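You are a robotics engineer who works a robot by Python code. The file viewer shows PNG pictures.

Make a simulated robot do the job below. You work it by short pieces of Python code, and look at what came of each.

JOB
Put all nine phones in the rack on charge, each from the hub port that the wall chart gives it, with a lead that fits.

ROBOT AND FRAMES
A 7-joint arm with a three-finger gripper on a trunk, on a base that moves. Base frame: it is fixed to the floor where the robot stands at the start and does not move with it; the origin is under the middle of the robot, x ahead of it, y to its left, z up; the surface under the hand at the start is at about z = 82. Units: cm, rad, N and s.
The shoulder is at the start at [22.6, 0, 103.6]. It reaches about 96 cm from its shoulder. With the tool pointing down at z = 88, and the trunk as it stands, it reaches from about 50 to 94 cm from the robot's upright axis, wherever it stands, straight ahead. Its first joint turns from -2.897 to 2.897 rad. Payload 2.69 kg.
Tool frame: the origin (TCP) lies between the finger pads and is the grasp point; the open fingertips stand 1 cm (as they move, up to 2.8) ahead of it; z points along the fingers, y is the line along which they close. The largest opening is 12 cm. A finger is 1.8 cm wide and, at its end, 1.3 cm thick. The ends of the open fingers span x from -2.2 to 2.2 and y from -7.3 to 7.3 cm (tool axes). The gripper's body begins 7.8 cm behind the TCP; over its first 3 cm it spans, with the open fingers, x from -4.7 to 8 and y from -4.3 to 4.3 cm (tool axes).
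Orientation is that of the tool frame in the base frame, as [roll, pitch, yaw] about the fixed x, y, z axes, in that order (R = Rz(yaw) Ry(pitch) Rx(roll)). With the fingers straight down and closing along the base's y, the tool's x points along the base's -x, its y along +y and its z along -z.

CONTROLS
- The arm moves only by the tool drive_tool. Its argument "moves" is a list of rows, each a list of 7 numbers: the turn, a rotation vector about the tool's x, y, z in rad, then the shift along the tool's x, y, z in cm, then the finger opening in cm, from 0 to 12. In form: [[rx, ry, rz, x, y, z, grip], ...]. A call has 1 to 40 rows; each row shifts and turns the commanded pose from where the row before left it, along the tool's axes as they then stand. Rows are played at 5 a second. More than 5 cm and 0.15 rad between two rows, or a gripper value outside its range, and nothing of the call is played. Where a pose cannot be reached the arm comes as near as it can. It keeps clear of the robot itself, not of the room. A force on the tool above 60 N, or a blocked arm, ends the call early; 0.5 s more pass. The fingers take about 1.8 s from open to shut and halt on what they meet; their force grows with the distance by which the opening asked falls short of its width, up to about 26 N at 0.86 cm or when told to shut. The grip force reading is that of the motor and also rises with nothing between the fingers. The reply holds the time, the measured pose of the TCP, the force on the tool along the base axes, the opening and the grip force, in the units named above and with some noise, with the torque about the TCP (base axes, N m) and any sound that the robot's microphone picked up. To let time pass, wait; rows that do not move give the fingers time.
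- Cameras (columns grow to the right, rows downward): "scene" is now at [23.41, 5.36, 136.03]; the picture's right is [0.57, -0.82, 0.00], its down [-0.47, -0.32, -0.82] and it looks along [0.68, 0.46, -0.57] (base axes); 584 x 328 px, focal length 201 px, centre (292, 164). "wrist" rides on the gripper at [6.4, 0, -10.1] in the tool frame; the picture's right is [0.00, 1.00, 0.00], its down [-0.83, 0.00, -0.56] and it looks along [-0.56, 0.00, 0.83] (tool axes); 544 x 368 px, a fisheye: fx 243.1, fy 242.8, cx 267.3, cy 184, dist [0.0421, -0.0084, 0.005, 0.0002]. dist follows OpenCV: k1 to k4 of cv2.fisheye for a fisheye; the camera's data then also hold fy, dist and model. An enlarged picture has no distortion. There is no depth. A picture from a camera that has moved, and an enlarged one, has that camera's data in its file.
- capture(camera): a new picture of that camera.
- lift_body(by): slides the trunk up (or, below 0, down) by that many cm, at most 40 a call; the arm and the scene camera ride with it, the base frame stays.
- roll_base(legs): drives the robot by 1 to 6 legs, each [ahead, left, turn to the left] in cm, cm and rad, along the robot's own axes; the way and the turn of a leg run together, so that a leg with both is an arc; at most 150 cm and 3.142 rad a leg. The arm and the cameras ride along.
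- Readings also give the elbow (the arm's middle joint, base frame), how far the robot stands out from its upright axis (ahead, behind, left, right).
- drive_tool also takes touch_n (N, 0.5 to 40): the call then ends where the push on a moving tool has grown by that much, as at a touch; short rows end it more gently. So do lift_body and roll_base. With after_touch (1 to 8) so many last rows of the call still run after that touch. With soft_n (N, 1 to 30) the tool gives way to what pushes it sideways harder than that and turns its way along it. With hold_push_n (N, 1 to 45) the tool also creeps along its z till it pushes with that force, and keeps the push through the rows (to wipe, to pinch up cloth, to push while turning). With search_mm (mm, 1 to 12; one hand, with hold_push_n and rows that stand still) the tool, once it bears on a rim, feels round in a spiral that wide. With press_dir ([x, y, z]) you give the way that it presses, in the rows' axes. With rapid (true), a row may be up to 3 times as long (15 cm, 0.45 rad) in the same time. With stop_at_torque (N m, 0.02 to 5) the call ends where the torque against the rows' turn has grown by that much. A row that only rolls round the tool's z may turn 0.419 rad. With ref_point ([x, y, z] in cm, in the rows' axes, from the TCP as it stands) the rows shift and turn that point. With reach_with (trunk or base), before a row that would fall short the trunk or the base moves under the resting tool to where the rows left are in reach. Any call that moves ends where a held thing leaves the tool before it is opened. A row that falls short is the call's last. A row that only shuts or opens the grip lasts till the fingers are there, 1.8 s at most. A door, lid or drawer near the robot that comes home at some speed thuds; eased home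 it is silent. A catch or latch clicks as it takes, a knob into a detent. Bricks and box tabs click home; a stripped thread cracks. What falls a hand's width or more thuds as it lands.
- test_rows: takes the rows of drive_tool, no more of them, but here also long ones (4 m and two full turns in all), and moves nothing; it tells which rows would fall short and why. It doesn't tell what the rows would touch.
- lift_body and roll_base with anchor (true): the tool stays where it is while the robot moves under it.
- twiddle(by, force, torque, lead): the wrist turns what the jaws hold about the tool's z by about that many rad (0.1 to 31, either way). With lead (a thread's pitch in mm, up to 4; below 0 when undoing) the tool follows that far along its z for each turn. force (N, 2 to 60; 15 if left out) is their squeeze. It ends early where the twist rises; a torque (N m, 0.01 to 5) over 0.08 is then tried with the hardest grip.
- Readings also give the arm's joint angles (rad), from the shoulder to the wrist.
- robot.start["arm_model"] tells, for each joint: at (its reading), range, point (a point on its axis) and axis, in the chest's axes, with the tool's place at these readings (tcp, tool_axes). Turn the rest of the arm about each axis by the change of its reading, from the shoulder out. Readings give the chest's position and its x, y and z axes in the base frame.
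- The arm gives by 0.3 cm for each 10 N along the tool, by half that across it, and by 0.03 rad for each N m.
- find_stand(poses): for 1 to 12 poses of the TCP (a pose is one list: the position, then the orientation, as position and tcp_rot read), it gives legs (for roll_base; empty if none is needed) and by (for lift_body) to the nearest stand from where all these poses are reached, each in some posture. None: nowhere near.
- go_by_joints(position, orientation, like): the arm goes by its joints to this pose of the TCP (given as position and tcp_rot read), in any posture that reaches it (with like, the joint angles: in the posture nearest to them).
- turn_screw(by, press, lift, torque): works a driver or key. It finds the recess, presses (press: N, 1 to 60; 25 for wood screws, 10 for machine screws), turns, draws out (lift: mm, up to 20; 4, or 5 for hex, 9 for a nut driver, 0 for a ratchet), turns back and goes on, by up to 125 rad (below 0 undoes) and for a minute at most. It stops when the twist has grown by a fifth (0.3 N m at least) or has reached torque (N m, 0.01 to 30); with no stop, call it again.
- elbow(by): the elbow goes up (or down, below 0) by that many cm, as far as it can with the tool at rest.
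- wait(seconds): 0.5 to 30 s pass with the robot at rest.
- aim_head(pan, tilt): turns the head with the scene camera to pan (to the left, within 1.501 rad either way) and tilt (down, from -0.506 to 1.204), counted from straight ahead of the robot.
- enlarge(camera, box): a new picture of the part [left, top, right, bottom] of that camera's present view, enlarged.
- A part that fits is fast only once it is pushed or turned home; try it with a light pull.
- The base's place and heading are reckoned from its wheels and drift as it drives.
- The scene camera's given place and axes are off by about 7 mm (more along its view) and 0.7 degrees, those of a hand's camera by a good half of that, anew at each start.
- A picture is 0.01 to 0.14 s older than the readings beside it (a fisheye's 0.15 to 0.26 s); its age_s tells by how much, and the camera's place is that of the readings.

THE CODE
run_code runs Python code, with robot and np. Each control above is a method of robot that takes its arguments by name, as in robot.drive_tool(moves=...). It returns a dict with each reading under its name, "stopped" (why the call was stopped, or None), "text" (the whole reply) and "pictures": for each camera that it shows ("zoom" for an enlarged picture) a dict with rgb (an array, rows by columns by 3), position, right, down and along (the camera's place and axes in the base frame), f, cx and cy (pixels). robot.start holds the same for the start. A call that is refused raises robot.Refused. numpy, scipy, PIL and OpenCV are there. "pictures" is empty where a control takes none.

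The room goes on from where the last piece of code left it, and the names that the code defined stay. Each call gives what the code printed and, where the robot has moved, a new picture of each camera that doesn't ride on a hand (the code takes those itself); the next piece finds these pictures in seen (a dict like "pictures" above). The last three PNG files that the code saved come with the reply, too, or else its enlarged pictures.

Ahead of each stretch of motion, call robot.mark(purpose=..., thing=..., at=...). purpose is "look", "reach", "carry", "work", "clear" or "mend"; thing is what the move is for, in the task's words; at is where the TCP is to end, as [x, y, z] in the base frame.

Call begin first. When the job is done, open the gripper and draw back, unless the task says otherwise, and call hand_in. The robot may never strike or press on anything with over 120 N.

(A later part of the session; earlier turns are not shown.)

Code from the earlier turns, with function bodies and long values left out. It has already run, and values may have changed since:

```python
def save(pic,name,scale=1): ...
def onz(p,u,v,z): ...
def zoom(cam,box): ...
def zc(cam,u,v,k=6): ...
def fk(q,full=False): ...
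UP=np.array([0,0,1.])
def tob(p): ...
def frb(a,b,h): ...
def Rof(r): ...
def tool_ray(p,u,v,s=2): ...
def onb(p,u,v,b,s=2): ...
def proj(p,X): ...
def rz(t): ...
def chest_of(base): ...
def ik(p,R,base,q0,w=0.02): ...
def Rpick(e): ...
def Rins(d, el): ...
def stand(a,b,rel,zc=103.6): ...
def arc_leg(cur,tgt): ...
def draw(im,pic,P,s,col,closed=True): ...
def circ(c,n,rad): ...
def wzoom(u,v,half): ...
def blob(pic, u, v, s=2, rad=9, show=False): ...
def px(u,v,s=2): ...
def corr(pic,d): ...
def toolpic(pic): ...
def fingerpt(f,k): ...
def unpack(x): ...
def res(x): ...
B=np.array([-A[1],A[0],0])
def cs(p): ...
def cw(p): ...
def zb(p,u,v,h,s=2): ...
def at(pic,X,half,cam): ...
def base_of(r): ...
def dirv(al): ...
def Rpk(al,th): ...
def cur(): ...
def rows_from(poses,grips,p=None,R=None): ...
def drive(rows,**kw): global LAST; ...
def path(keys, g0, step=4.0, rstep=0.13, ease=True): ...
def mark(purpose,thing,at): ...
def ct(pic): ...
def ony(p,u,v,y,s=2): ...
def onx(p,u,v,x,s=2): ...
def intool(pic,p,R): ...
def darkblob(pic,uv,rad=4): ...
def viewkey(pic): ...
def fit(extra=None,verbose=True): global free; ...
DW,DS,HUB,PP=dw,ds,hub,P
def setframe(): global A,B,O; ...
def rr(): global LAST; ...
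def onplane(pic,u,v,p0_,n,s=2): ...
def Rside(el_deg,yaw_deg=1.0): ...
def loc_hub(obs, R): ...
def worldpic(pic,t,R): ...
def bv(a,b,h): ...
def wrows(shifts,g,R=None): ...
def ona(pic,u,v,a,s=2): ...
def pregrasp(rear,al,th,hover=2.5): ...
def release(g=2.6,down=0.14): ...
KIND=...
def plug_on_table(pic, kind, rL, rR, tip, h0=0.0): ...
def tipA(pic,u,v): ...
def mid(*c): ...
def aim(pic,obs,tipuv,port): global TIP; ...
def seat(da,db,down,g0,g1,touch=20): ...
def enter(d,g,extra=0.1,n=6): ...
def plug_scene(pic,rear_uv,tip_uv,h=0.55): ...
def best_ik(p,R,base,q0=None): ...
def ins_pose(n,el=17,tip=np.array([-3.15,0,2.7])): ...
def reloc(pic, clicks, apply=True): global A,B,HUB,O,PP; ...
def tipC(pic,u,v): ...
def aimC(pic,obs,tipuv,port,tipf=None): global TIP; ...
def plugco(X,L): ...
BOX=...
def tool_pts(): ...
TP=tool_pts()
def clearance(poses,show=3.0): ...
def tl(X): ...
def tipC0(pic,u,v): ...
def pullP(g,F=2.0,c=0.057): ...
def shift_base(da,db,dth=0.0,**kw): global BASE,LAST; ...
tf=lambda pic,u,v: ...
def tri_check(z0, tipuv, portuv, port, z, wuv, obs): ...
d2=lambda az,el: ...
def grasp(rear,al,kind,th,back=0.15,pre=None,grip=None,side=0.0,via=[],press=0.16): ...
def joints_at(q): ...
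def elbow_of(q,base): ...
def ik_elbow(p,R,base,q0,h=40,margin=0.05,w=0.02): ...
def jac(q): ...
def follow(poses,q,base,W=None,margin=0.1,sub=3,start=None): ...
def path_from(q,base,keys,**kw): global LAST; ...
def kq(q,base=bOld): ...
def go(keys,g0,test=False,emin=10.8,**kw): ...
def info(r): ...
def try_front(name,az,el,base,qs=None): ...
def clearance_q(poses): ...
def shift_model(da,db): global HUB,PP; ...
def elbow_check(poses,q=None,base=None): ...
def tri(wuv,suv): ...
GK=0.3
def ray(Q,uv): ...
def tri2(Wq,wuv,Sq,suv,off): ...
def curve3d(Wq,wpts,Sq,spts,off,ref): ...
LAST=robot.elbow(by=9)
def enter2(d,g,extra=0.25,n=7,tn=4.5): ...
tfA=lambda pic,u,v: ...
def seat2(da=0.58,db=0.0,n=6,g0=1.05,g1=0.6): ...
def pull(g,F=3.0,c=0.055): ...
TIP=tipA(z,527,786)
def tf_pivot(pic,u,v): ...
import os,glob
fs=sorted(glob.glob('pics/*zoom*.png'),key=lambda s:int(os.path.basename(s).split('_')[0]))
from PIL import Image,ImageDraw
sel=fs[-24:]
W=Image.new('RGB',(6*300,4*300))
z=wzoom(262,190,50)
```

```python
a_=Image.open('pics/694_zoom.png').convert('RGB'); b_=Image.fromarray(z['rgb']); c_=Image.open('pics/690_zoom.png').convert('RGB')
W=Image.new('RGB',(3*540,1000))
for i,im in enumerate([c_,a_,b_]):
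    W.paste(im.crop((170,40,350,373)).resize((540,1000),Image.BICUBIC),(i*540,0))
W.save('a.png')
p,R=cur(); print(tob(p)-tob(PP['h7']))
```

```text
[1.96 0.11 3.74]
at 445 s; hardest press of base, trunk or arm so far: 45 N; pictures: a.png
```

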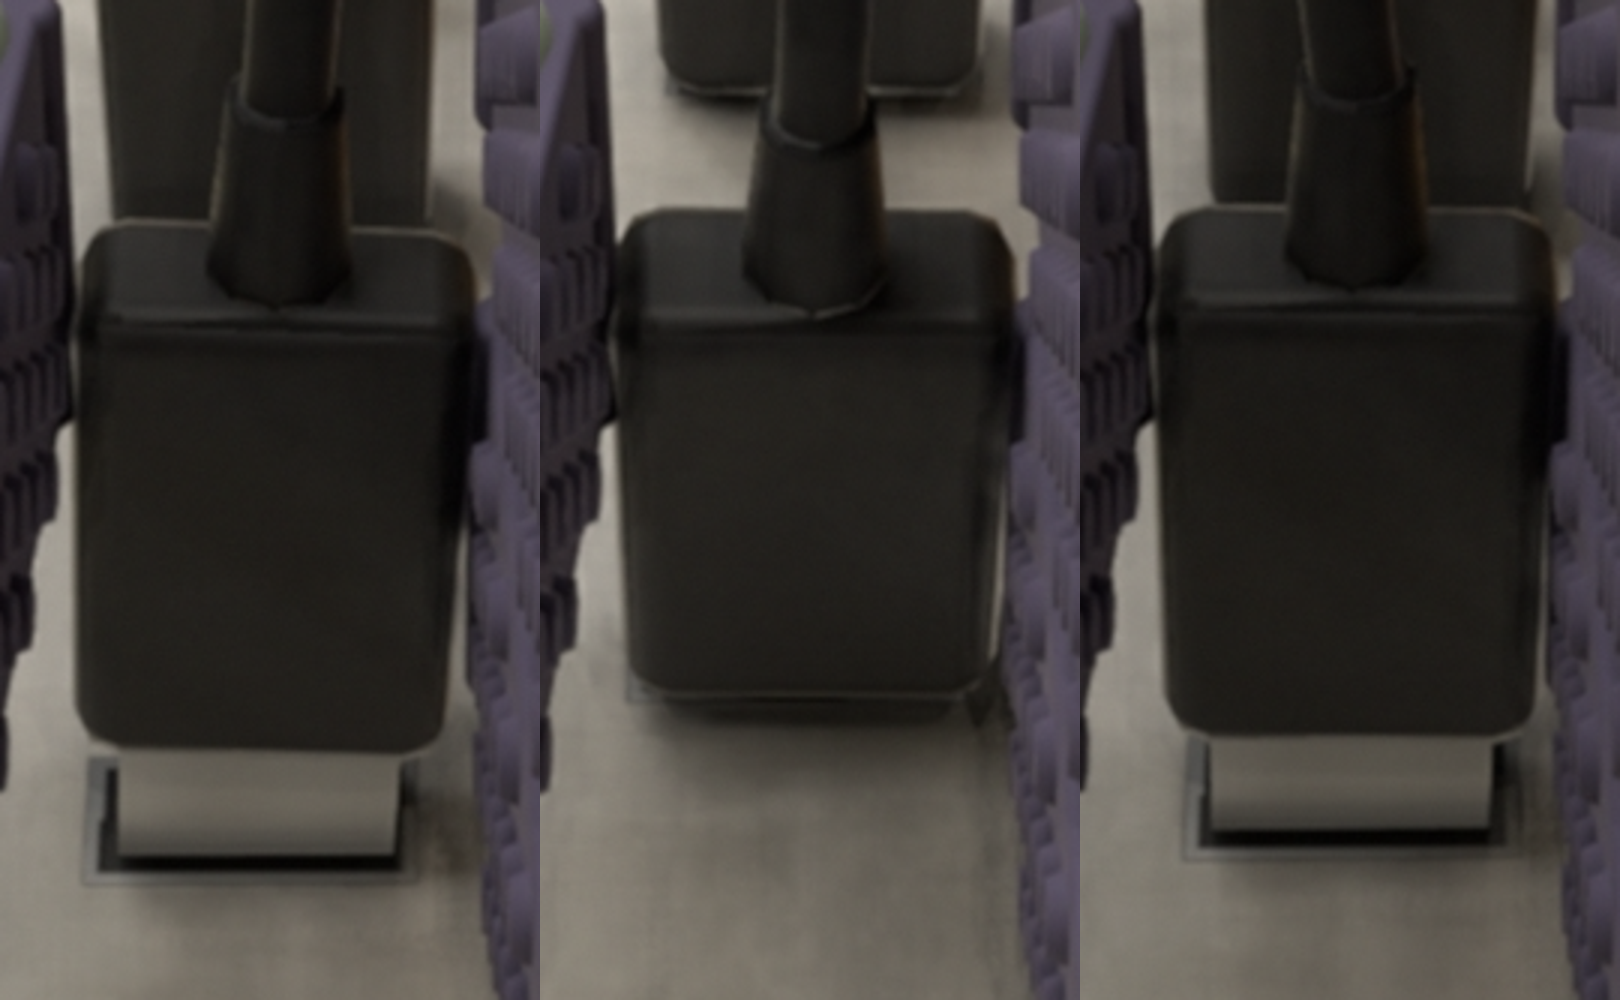

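```python
z=seat2(0.56,0.0)
```

```text
t 447.9 stopped None | tcp [68.05 31.05  6.49] z [-0.96  0.02 -0.28] x [-0.28 -0.    0.96] F [-1.75  0.58 12.9 ] open 1.58 gf 26.1 q [ 0.52  1.31 -1.31  0.86 -0.64  1.79 -1.62] elbow [78.37 -3.72 13.42]
    ['heard: snap']
t 448.4 stopped None | tcp [68.06 31.04  6.49] z [-0.96  0.02 -0.28] x [-0.28 -0.    0.96] F [-0.86  0.07 12.6 ] open 1.58 gf 25.7 q [ 0.52  1.31 -1.31  0.86 -0.64  1.79 -1.62] elbow [78.37 -3.72 13.42]
    ['mean force: [-0.96, 1.65, 13.0]']
at 448 s; hardest press of base, trunk or arm so far: 45 N; pictures: scene, b.png
```

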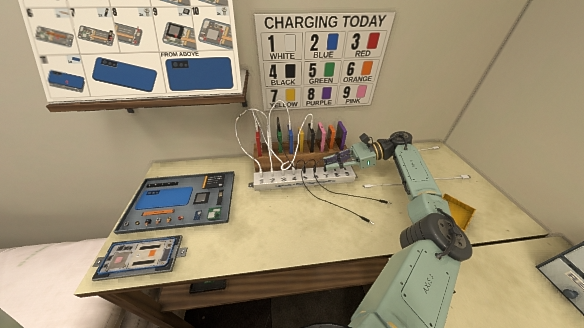

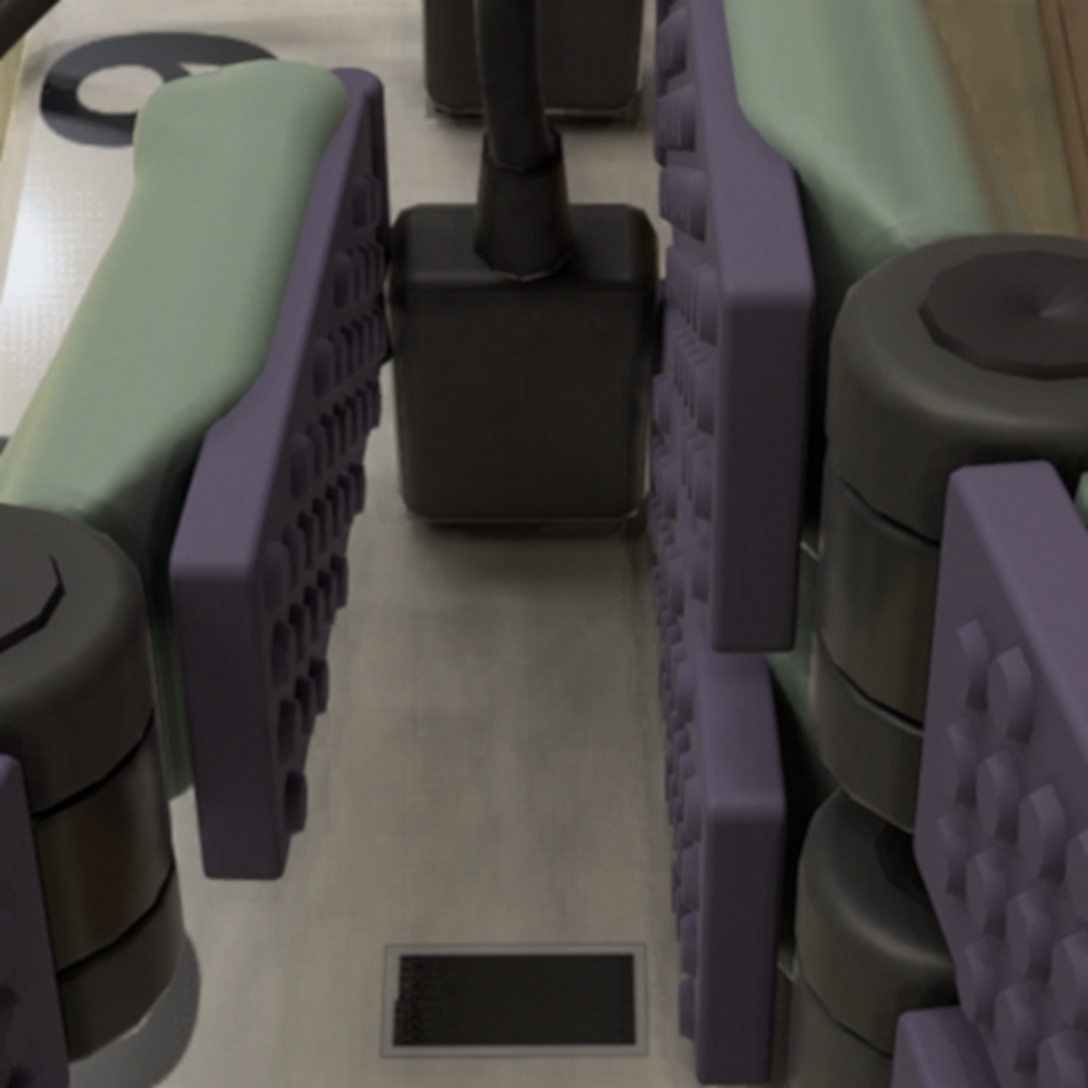

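```python
pull(0.6); z=wzoom(262,190,50); save(z,'b.png',2)
release()
S_=robot.capture(camera='scene')['pictures']['scene']
zs=zoom('scene',[290,160,400,230]); save(zs,'a.png',2)
zt=zoom('scene',[225,90,365,195]); save(zt,'c.png',2)
```

```text
t 449.3 stopped None | tcp [67.97 31.12  6.46] z [-0.96  0.02 -0.29] x [-0.29  0.01  0.96] F [-2.86 -1.26 -4.  ] open 1.58 gf 25.9 q [ 0.52  1.32 -1.32  0.86 -0.65  1.79 -1.61] elbow [78.66 -3.53 13.66]
    ['mean force: [-3.28, -0.4, -4.3]']
t 450.3 stopped None | tcp [68.29 31.15  6.65] z [-0.96  0.02 -0.29] x [-0.29  0.    0.96] F [-0.05 -0.5   1.  ] open 2.61 gf 0.1 q [ 0.53  1.32 -1.31  0.87 -0.65  1.79 -1.61] elbow [78.67 -3.49 13.6 ]
at 450 s; hardest press of base, trunk or arm so far: 45 N; pictures: scene, b.png, a.png, c.png
```

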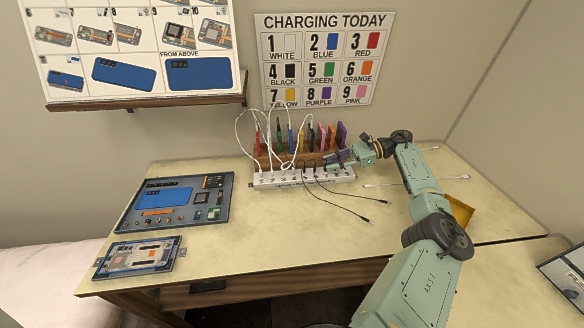

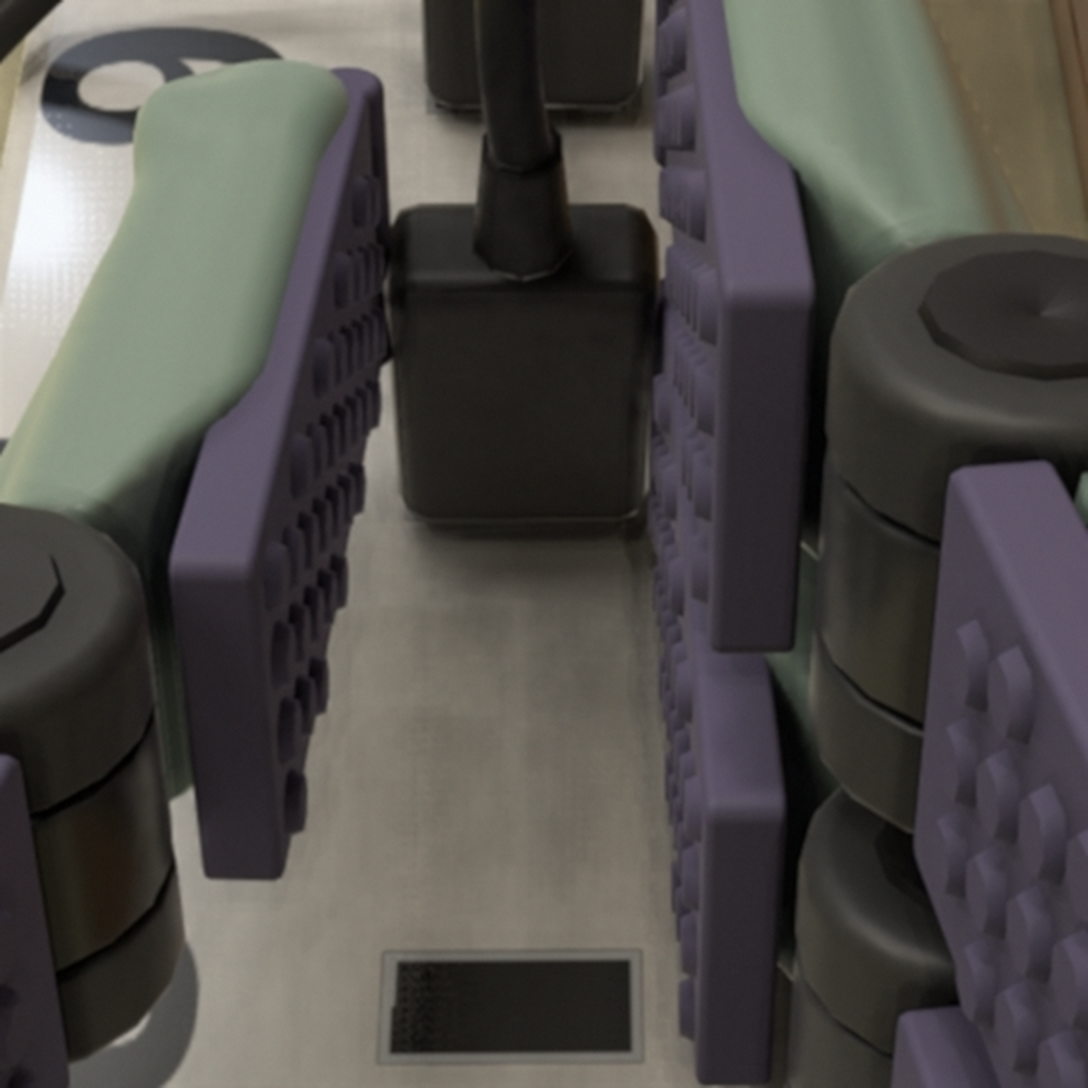

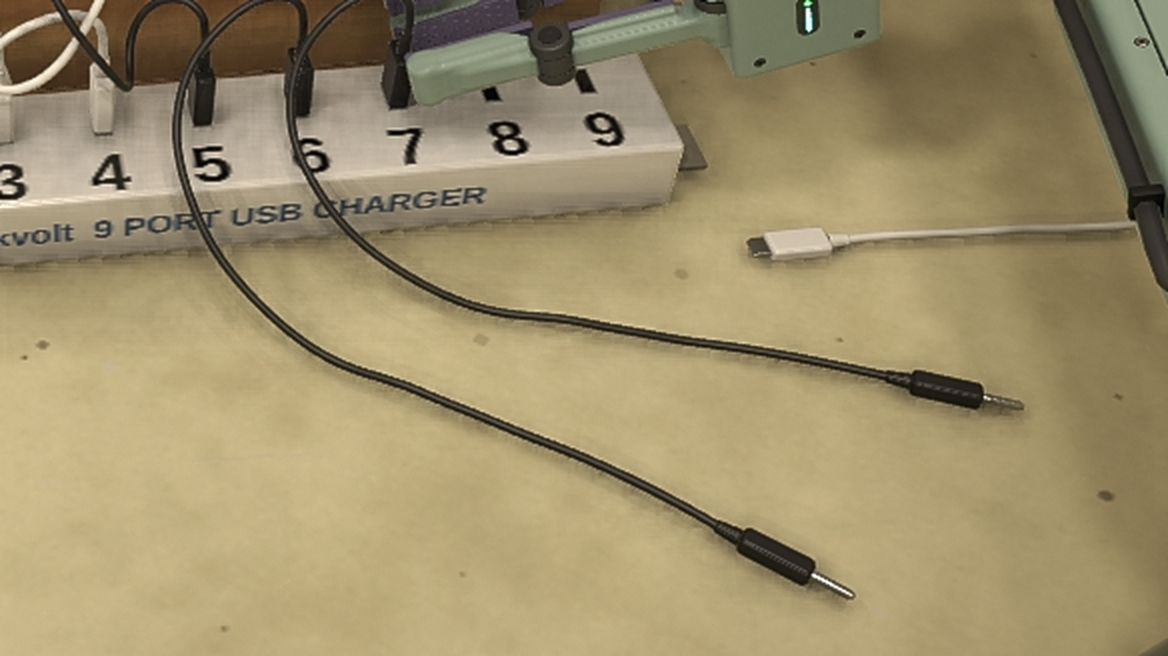

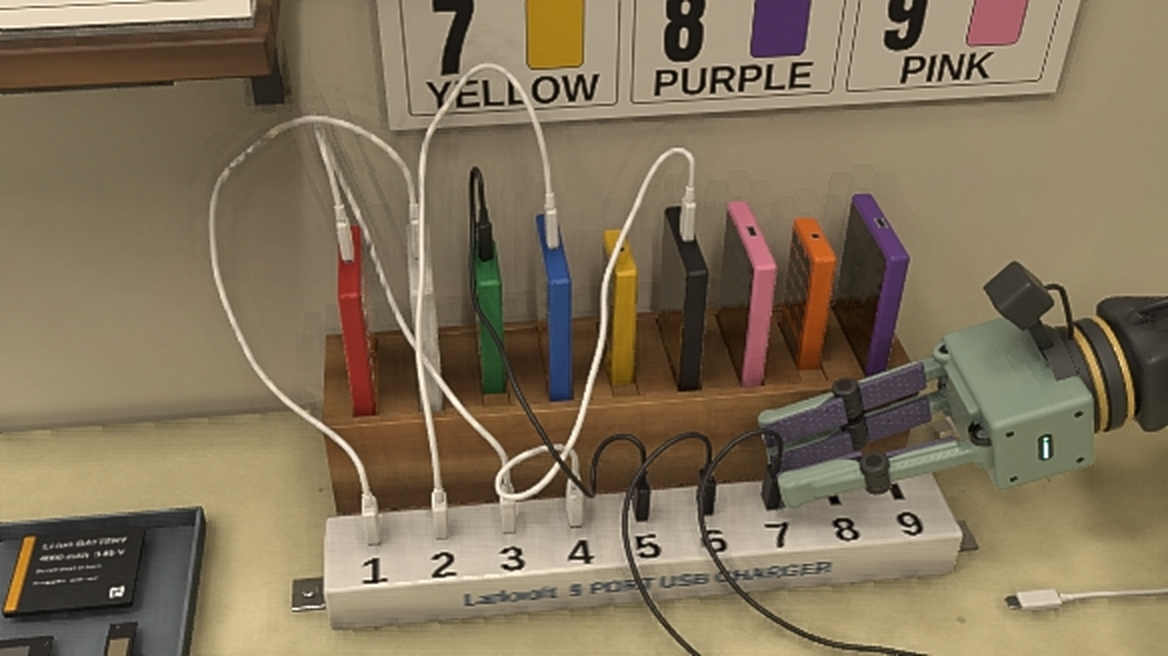

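```python
rear,al=plug_scene(zs,(912,381),(1024,406),0.5)
rear6,al6=plug_scene(zs,(742,540),(853,596),0.5)
w=robot.capture(camera='wrist')['pictures']['wrist']; save(w,'b.png',2)
z=zoom('wrist',[230,0,400,130]); save(z,'a.png',2)
print(KIND); print(BOX); print(TP)
```

```text
rear [81.01 17.54  0.5 ] tip [84.46 16.14  0.35] len 3.73 az -22.2
rear [72.64 12.09  0.5 ] tip [75.41  9.77  0.35] len 3.61 az -40.0
{'A': {'w': 1.6, 't': 0.8, 'L': 2.3, 'm': 1.0, 'mt': 0.45, 'mw': 1.2}, 'C': {'w': 1.2, 't': 0.62, 'L': 2.35, 'm': 0.66, 'mt': 0.26, 'mw': 0.82}, 'K': {'w': 0.8, 't': 0.8, 'L': 2.35, 'm': 1.4, 'mt': 0.35, 'mw': 0.35}, 'E': {'w': 0.62, 't': 1.2, 'L': 2.2, 'm': 0.66, 'mt': 0.82, 'mw': 0.26}}
{'shelf': ((-20, 24.0, 31), (41.8, 60, 90)), 'bracket': ((37, 40, 21.5), (40.5, 60, 32)), 'wall': ((-50, 47.0, -10), (200, 60, 200)), 'rack': ((40.4, 35.8, 0), (75.6, 45, 7.6)), 'phones': ((42.3, 36.7, 0), (73.8, 44.1, 15.8)), 'hub': ((40.2, 27.2, 0), (75.8, 32.9, 3.42)), 'table': ((0, 0, -5), (125, 47, 0)), 'tray': ((93.5, 3, 0), (109.5, 17, 2.6)), 'parts': ((0, 15, 0), (35, 39, 2.2)), 'jig': ((2, 2, 0), (21.5, 13, 2)), 'rwall': ((124, -60, -10), (200, 60, 200))}
[[ -2.2    0.     2.75   0.  ]
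 [ -2.2    0.8   -2.5    0.  ]
 [ -2.2    2.3    2.75   0.  ]
 [ -2.2    3.1   -2.5    0.  ]
 [  2.2    0.     2.75   0.  ]
 [  2.2    0.8   -2.5    0.  ]
 [  2.2    2.3    2.75   0.  ]
 [  2.2    3.1   -2.5    0.  ]
 [ -0.9   -2.3    2.75   0.  ]
 [ -0.9   -3.2   -2.5    0.  ]
 [  0.9   -2.3    2.75   0.  ]
 [  0.9   -3.2   -2.5    0.  ]
 [ -2.6   -4.3   -8.     0.  ]
 [ -2.6    4.3   -8.     0.  ]
 [  2.6   -4.3   -8.     0.  ]
 [  2.6    4.3   -8.     0.  ]
 [ -4.7   -2.5   -8.     0.  ]
 [ -4.7    2.5   -8.     0.  ]
 [ -2.6   -4.3  -10.8    0.  ]
 [ -2.6    4.3  -10.8    0.  ]
 [  2.6   -4.3  -10.8    0.  ]
 [  2.6    4.3  -10.8    0.  ]
 [ -4.7   -2.5  -10.8    0.  ]
 [ -4.7    2.5  -10.8    0.  ]
 [ -2.6   -4.3  -13.6    0.  ]
 [ -2.6    4.3  -13.6    0.  ]
 [  2.6   -4.3  -13.6    0.  ]
 [  2.6    4.3  -13.6    0.  ]
 [ -4.7   -2.5  -13.6    0.  ]
 [ -4.7    2.5  -13.6    0.  ]
 [  7.     0.   -11.     2.3 ]
 [  0.     0.   -16.     3.7 ]
 [  0.     0.   -19.     4.2 ]
 [  0.     0.   -23.5    4.6 ]]
at 450 s; hardest press of base, trunk or arm so far: 45 N; pictures: b.png, a.png
```

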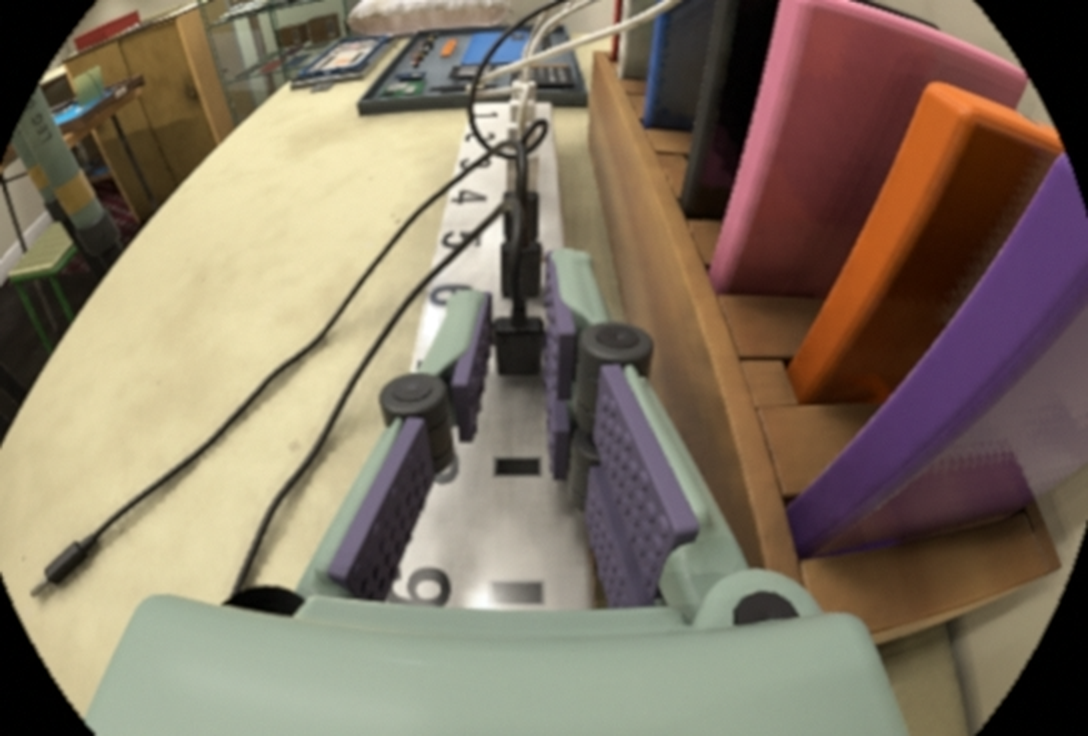

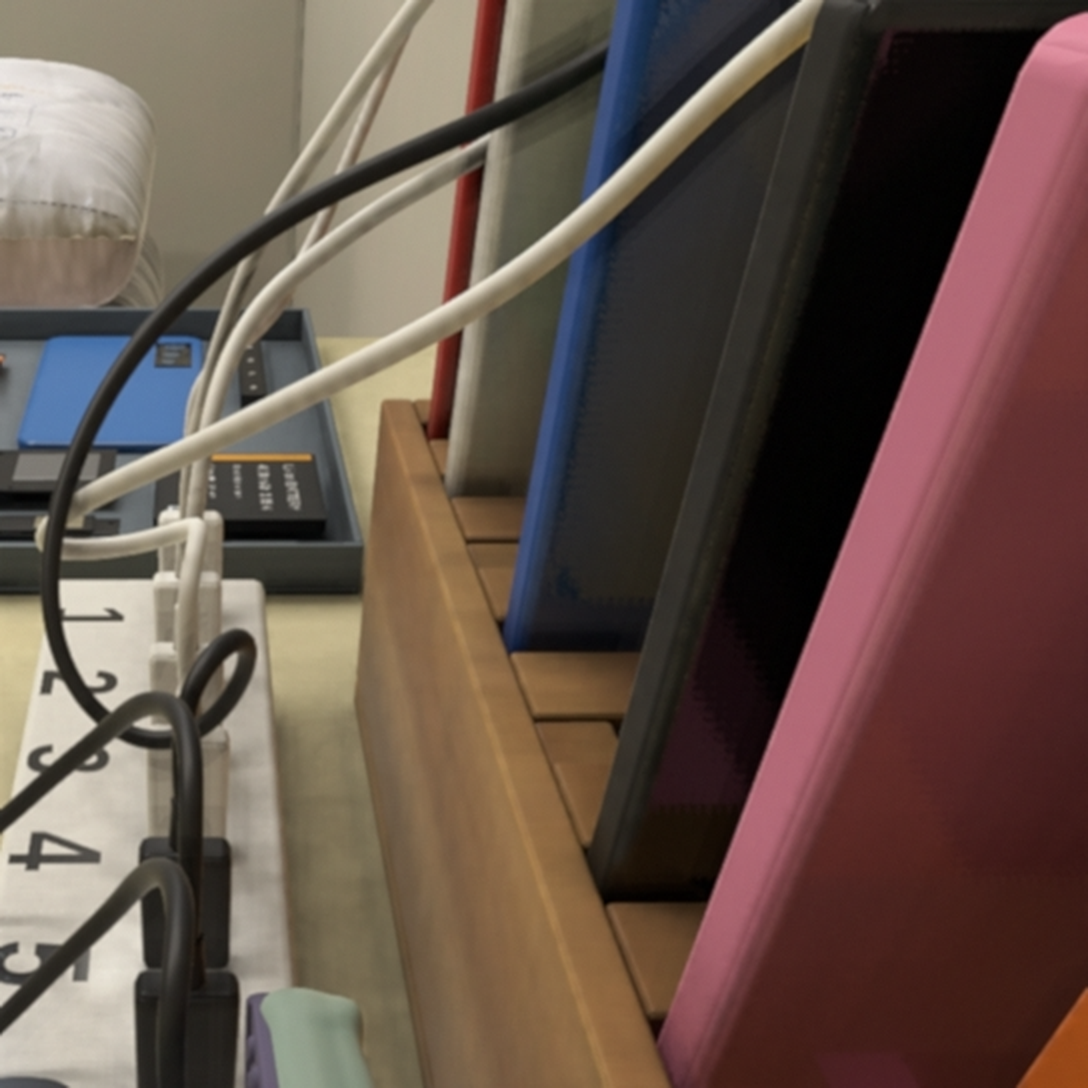

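```python
p,R=cur(); Wq=worldpic(z,p,R); Sq=cs(zt)
for n,uv in (('yellow',(622,247)),('pink',(752,231)),('orange',(815,236)),('purple',(881,222)),('h8',(833,500)),('h9',(898,491))):
    print(n,(proj(Sq,PP[n])+.5)*2-.5,uv)
off=proj(Sq,PP['pink'])-px(752,231)
curve3d(Wq,[(80,500),(200,440),(330,385),(450,315),(570,235),(690,125),(810,15)],Sq,[(550,478),(575,432),(592,390),(602,340),(605,300),(612,265),(624,235)],off,frb(0,0,0))
print(tob(PP['yellow']),tob(PP['black']),tob(PP['blue']))
for uv in [(624,235),(640,195),(660,165),(680,150),(691,165)]:
    o,dv=ray(Sq,*(px(*uv)+off))
    print(uv,[np.round(tob(o+dv*((frb(0,b_,0)-o)@B)/(dv@B)),1) for b_ in (36,38,40.4)])
```

```text
yellow [621.27 248.82] (622, 247)
pink [752.75 231.1 ] (752, 231)
orange [816.2  235.85] (815, 236)
purple [881.07 222.07] (881, 222)
h8 [833.36 496.35] (833, 500)
h9 [896.32 490.88] (898, 491)
(550, 478) 38.9 [ 53. 528.] [52.61 28.88  8.61]
(575, 432) 1.5 [155. 464.] [54.19 30.79 10.02]
(592, 390) 1.2 [291. 400.] [55.38 32.84 11.15]
(602, 340) 1.3 [491. 289.] [56.27 35.36 12.58]
(605, 300) 1.0 [665. 148.] [56.67 37.14 13.98]
(612, 265) 42.9 [843. -13.] [57.24 38.54 15.31]
(624, 235) 303.8 [1052. -169.] [58.09 39.83 16.38]
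[58.02 40.4  15.15] [61.78 40.39 15.73] [54.23 40.38 15.74]
(624, 235) [array([57.4, 36. , 18.7]), array([57.8, 38. , 17.5]), array([58.2, 40.4, 16. ])]
(640, 195) [array([58.1, 36. , 21. ]), array([58.5, 38. , 19.9]), array([59. , 40.4, 18.5])]
(660, 165) [array([59.1, 36. , 22.6]), array([59.5, 38. , 21.5]), array([60. , 40.4, 20.2])]
(680, 150) [array([60.1, 36. , 23.4]), array([60.5, 38. , 22.3]), array([61.1, 40.4, 21.1])]
(691, 165) [array([60.7, 36. , 22.5]), array([61.2, 38. , 21.4]), array([61.7, 40.4, 20.1])]
at 450 s; hardest press of base, trunk or arm so far: 45 N; pictures: none, as the robot has not moved
```

```python
p,R=cur()
pg,Rg=pregrasp(rear,al,0.0,2.5)
keys=[(p+bv(3.0,0,1.6),Rside(22,0.3),2.6),(frb(77,26,11),d2(170,52),2.0),(pg+2.5*UP,d2(np.degrees(al)+180,86),1.6),(pg,Rg,1.6)]
rows=go(keys,2.6,test=True,rstep=0.145)
```

```text
clearance {'rack': (1.6, 0), 'phones': (2.5, 0), 'hub': (1.1, 0), 'table': (2.5, 11)} of 12
 elbow min h 15.4 (row 0) max a 85 end [ 84.16 -18.35  31.03] q [ 0.98  1.84 -1.62  1.73 -1.32  1.48 -1.  ] min limit gap [1.86 0.33 0.95 0.72 1.55 0.15 1.36] err 0.01
 elbow min h 15.4 (row 0) max a 85 end [ 83.99 -18.33  31.61] q [ 0.98  1.85 -1.63  1.73 -1.3   1.47 -1.  ] min limit gap [1.86 0.31 0.93 0.72 1.56 0.15 1.36] err 0.01
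12 rows; test: every row is in reach
at 450 s; hardest press of base, trunk or arm so far: 45 N; pictures: scene
```

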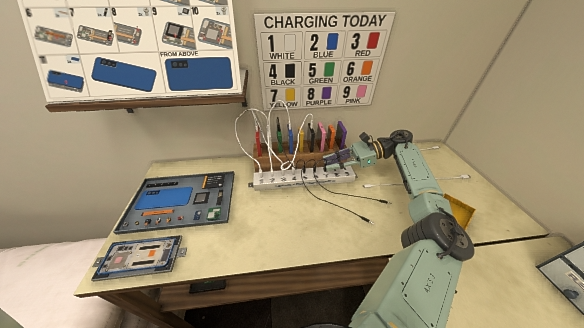

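```python
mark('reach',"round plug of port 7's lead",pg-2.5*UP)
go(keys,2.6,rstep=0.145,emin=13); rr()
z=wzoom(262,160,45); save(z,'b.png',2)
```

```text
clearance {'rack': (1.6, 0), 'phones': (2.5, 0), 'hub': (1.1, 0), 'table': (2.5, 11)} of 12
 elbow min h 15.4 (row 0) max a 85 end [ 84.16 -18.35  31.03] q [ 0.98  1.84 -1.62  1.73 -1.32  1.48 -1.  ] min limit gap [1.86 0.33 0.95 0.72 1.55 0.15 1.36] err 0.01
 elbow min h 15.4 (row 0) max a 85 end [ 83.99 -18.33  31.61] q [ 0.98  1.85 -1.63  1.73 -1.3   1.47 -1.  ] min limit gap [1.86 0.31 0.93 0.72 1.56 0.15 1.36] err 0.01
12 rows; test: every row is in reach
t 453.0 stopped None | tcp [80.55 17.31  5.11] z [-0.01  0.   -1.  ] x [-0.93  0.38  0.01] F [-0.74 -0.91  0.7 ] open 1.66 gf 0.0 q [ 0.99  1.83 -1.62  1.74 -1.31  1.48 -1.  ] elbow [ 84.   -18.3   30.95]
at 454 s; hardest press of base, trunk or arm so far: 45 N; pictures: scene, b.png
```

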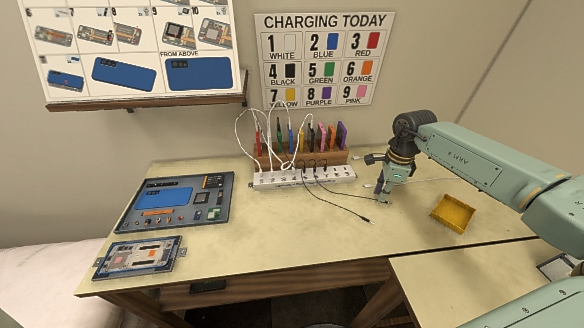

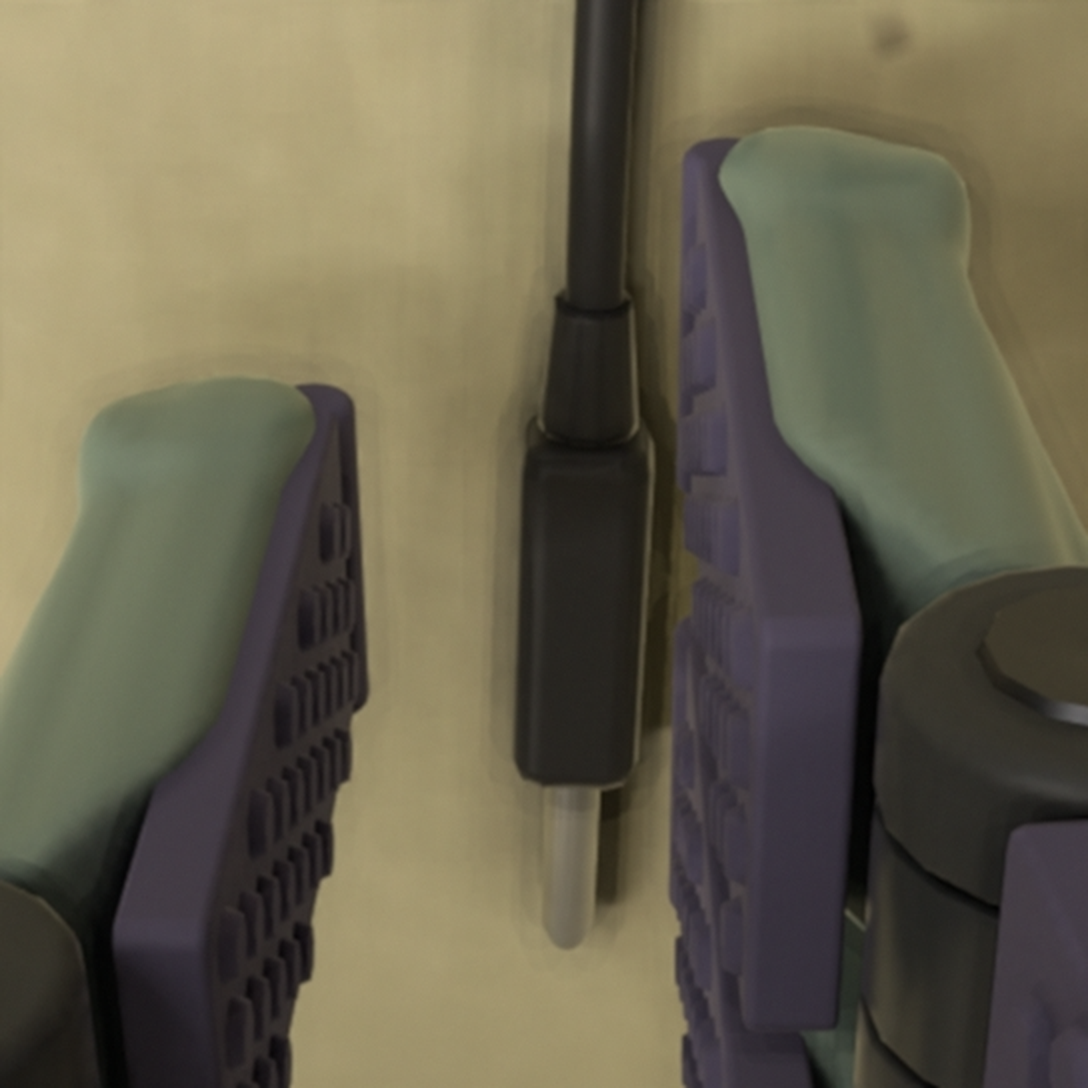

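```python
rearW,alW=plug_on_table(z,'K',(524,448),(654,450),(566,945))
print(GK)
mark('reach',"round plug of port 7's lead",rearW+2.75*UP)
r=grasp(rearW,alW,'K',0.0,back=0.15,pre=1.55,grip=GK,press=0.14); info(LAST)
z=wzoom(262,180,50); save(z,'b.png',2)
```

```text
width 0.74 length 3.72 rear [80.82 17.57  0.  ] azimuth -24.6 in tool [-0.2   0.35  5.15]
0.3
t 458.0 stopped None | tcp [80.77 17.78  2.64] z [ 0.  0. -1.] x [-0.91  0.41 -0.  ] F [-0.21 -0.24  0.6 ] open 0.78 gf 20.5 q [ 0.97  1.81 -1.66  1.74 -1.35  1.45 -0.95] elbow [ 84.24 -18.01  30.  ]
    ['mean force: [-0.34, 0.32, 0.52]', 'a touch in row 7; it went on from row 12']
t 458.5 stopped None | tcp [80.77 17.78  2.64] z [ 0.  0. -1.] x [-0.91  0.41 -0.  ] F [0.51 0.89 0.1 ] open 0.78 gf 20.5 q [ 0.97  1.81 -1.66  1.74 -1.35  1.45 -0.95] elbow [ 84.24 -18.01  30.  ]
    ['mean force: [0.4, -0.15, 0.31]']
at 459 s; hardest press of base, trunk or arm so far: 45 N; pictures: scene, b.png
```

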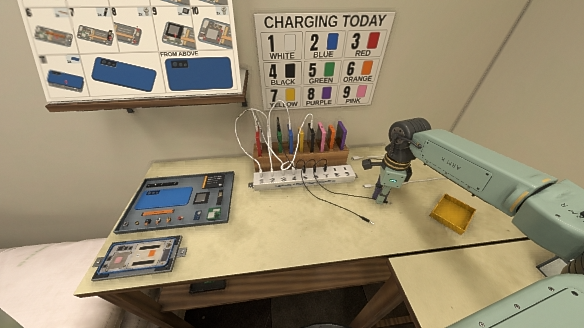

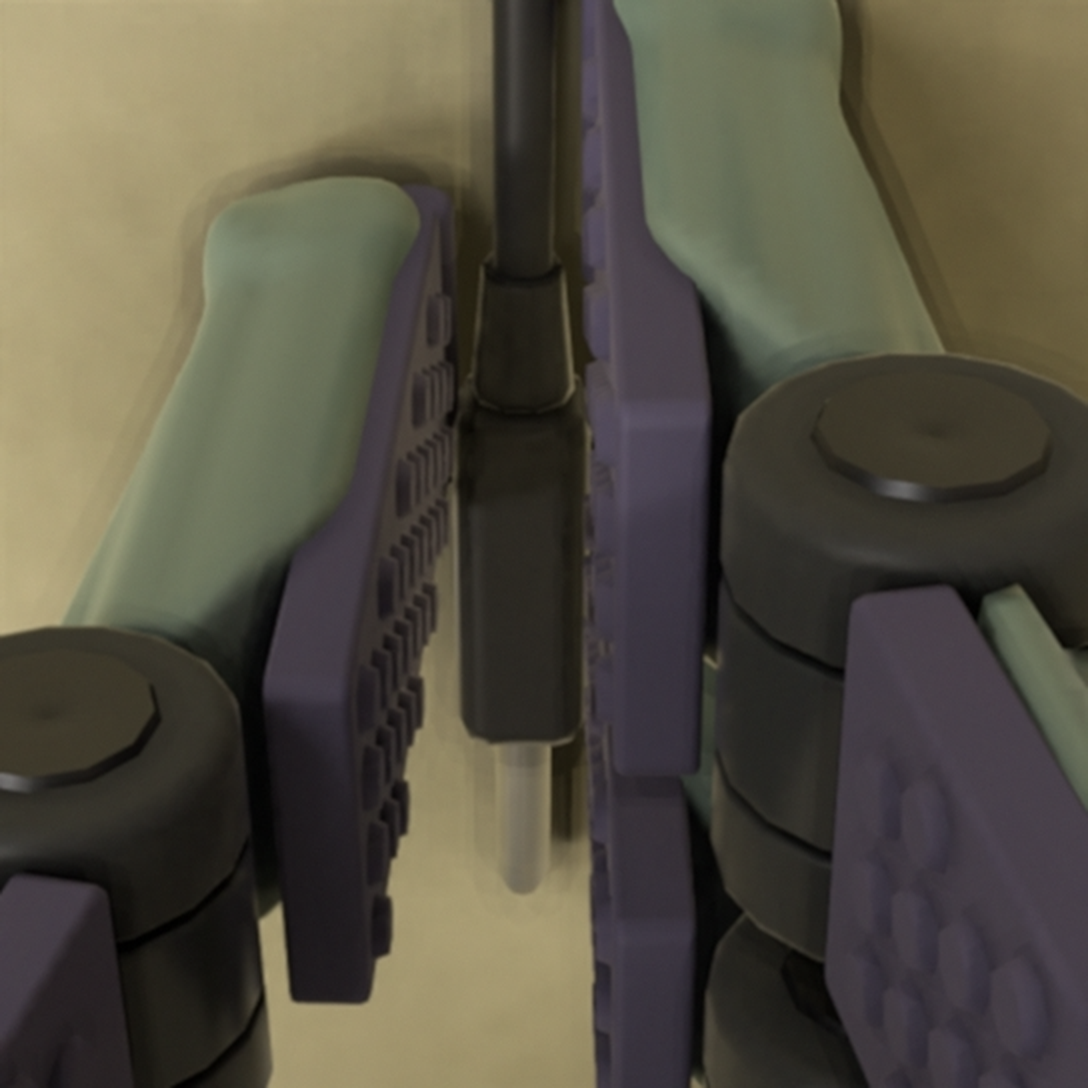

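```python
TIP=onz(ct(z),*px(523,888),2.33); print(TIP)
p,R=cur()
Rf=d2(112,10)
def tcp_for(tip,Rf): return frb(*tip)-Rf@TIP
so=tcp_for((59.9,36.3,16.6),Rf)
keys=[(p+bv(-0.5,0.2,3.5),R,GK),(frb(75,20,14),d2(142,62),GK),(frb(66,27,21),d2(122,26),GK),(so,Rf,GK)]
print(tob(so))
rows=go(keys,GK,test=True,rstep=0.145)
poses,_=path(keys,GK,rstep=0.145)
fin=[(tcp_for((58.0,40.4,16.0),Rf),Rf),(tcp_for((58.2,39.9,13.75),Rf),Rf)]
clearance(fin); elbow_check(poses+fin)
```

```text
[-3.85 -0.04  2.33]
[60.54 34.81 20.8 ]
clearance {'phones': (2.4, 13), 'table': (1.8, 0)} of 14
 elbow min h 21.6 (row 13) max a 86 end [ 85.44 -18.85  21.57] q [ 1.    1.56 -1.48  2.11 -2.14  0.32  0.61] min limit gap [1.69 0.32 0.93 0.45 0.73 0.52 2.05] err 0.01
 elbow min h 21.6 (row 13) max a 86 end [ 85.44 -18.85  21.57] q [ 1.    1.56 -1.48  2.11 -2.14  0.32  0.61] min limit gap [1.69 0.32 0.93 0.45 0.73 0.52 2.05] err 0.01
14 rows; test: every row is in reach
clearance {'phones': (-0.5, 1)} of 2
 elbow min h 18.0 (row 15) max a 86 end [ 84.49 -14.78  18.02] q [ 0.88  1.46 -1.49  2.03 -2.25  0.36  0.62] min limit gap [1.69 0.32 0.93 0.45 0.61 0.52 2.05] err 0.01
 elbow min h 18.0 (row 15) max a 86 end [ 84.49 -14.78  18.02] q [ 0.88  1.46 -1.49  2.03 -2.25  0.36  0.62] min limit gap [1.69 0.32 0.93 0.45 0.61 0.52 2.05] err 0.01
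at 459 s; hardest press of base, trunk or arm so far: 45 N; pictures: scene
```

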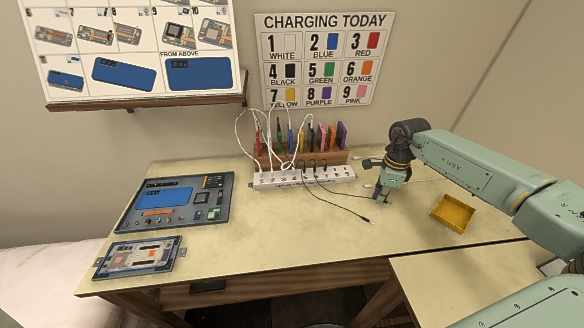

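```python
mark('carry',"round plug of port 7's lead to the yellow phone",tcp_for((58.0,40.4,15.6),Rf))
go(keys,GK,rstep=0.145,emin=14); rr()
w=robot.capture(camera='wrist')['pictures']['wrist']; save(w,'c.png',2)
z=wzoom(262,195,70); save(z,'b.png',2)
zs=zoom('scene',[265,105,355,185]); save(zs,'a.png',2)
```

```text
clearance {'phones': (2.4, 13), 'table': (1.8, 0)} of 14
 elbow min h 21.6 (row 13) max a 86 end [ 85.44 -18.85  21.57] q [ 1.    1.56 -1.48  2.11 -2.14  0.32  0.61] min limit gap [1.69 0.32 0.93 0.45 0.73 0.52 2.05] err 0.01
 elbow min h 21.6 (row 13) max a 86 end [ 85.44 -18.85  21.57] q [ 1.    1.56 -1.48  2.11 -2.14  0.32  0.61] min limit gap [1.69 0.32 0.93 0.45 0.73 0.52 2.05] err 0.01
14 rows; test: every row is in reach
t 460.4 stopped stopped in row 8: the held thing left the tool; the commanded pose is now the measured one | tcp [73.76 20.87 15.66] z [-0.4   0.37 -0.84] x [-0.63  0.55  0.55] F [-0.24  0.21 -0.4 ] open 0.18 gf 0.1 q [ 1.12  1.72 -1.34  1.79 -1.01  1.3  -0.71] elbow [ 85.22 -23.51  28.05]
at 461 s; hardest press of base, trunk or arm so far: 45 N; pictures: scene, c.png, b.png, a.png
```

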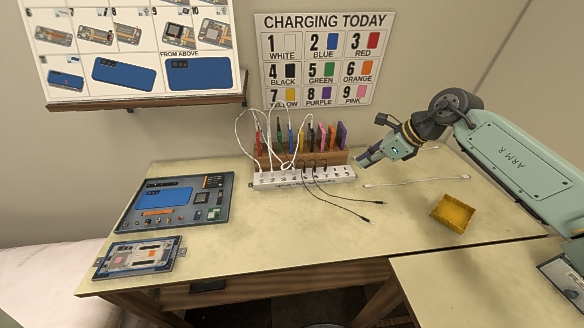

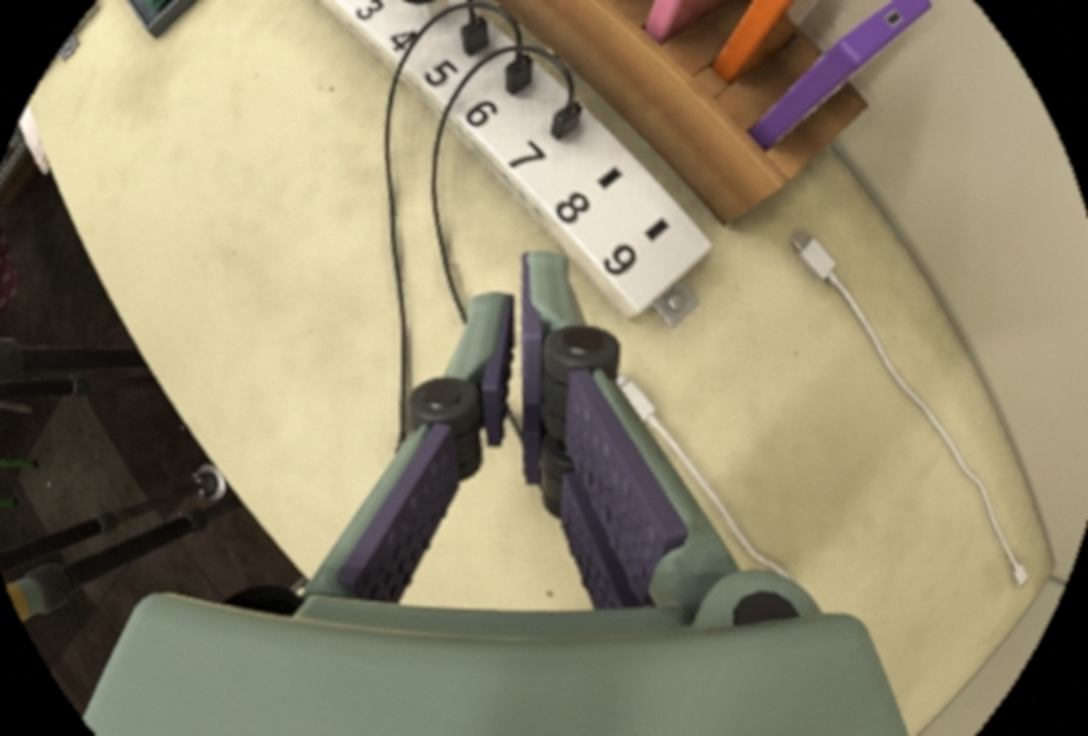

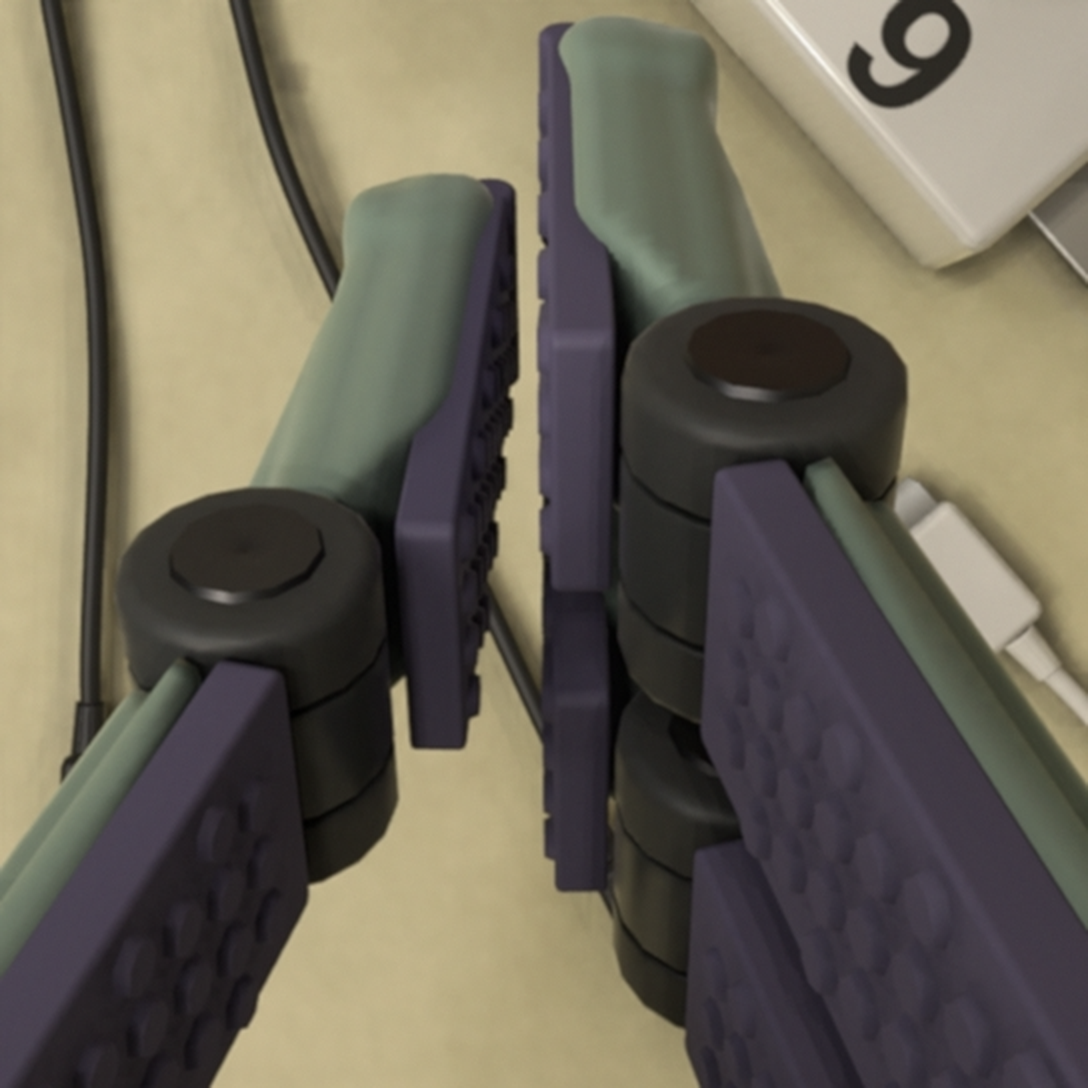

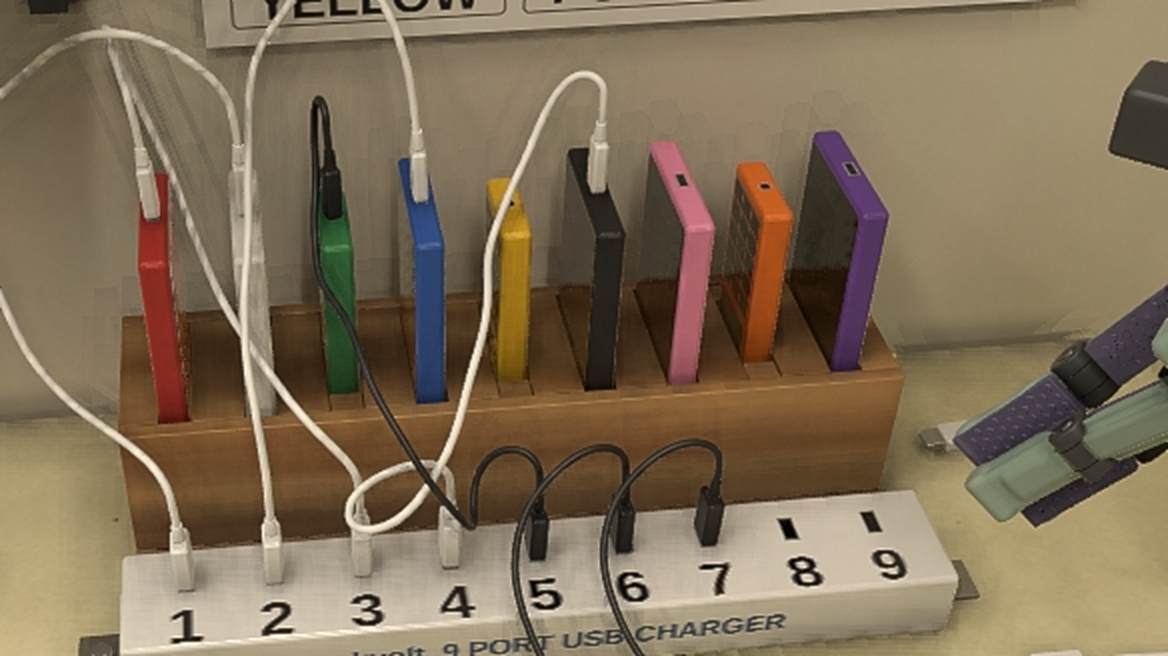

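```python
fs=sorted(glob.glob('pics/*zoom*.png'),key=lambda s:int(os.path.basename(s).split('_')[0]))
sel=[f for f in fs if 560<=int(os.path.basename(f).split('_')[0])<=646][-24:]
W=Image.new('RGB',(6*300,4*300))
for i,f in enumerate(sel):
    im=Image.open(f).convert('RGB'); im.thumbnail((300,300)); d=ImageDraw.Draw(im); d.text((3,3),os.path.basename(f),fill=(255,0,0)); W.paste(im,((i%6)*300,(i//6)*300))
W.save('a.png')
zs=zoom('scene',[330,180,400,230]); save(zs,'c.png',2)
```

```text
at 461 s; hardest press of base, trunk or arm so far: 45 N; pictures: a.png, c.png
```

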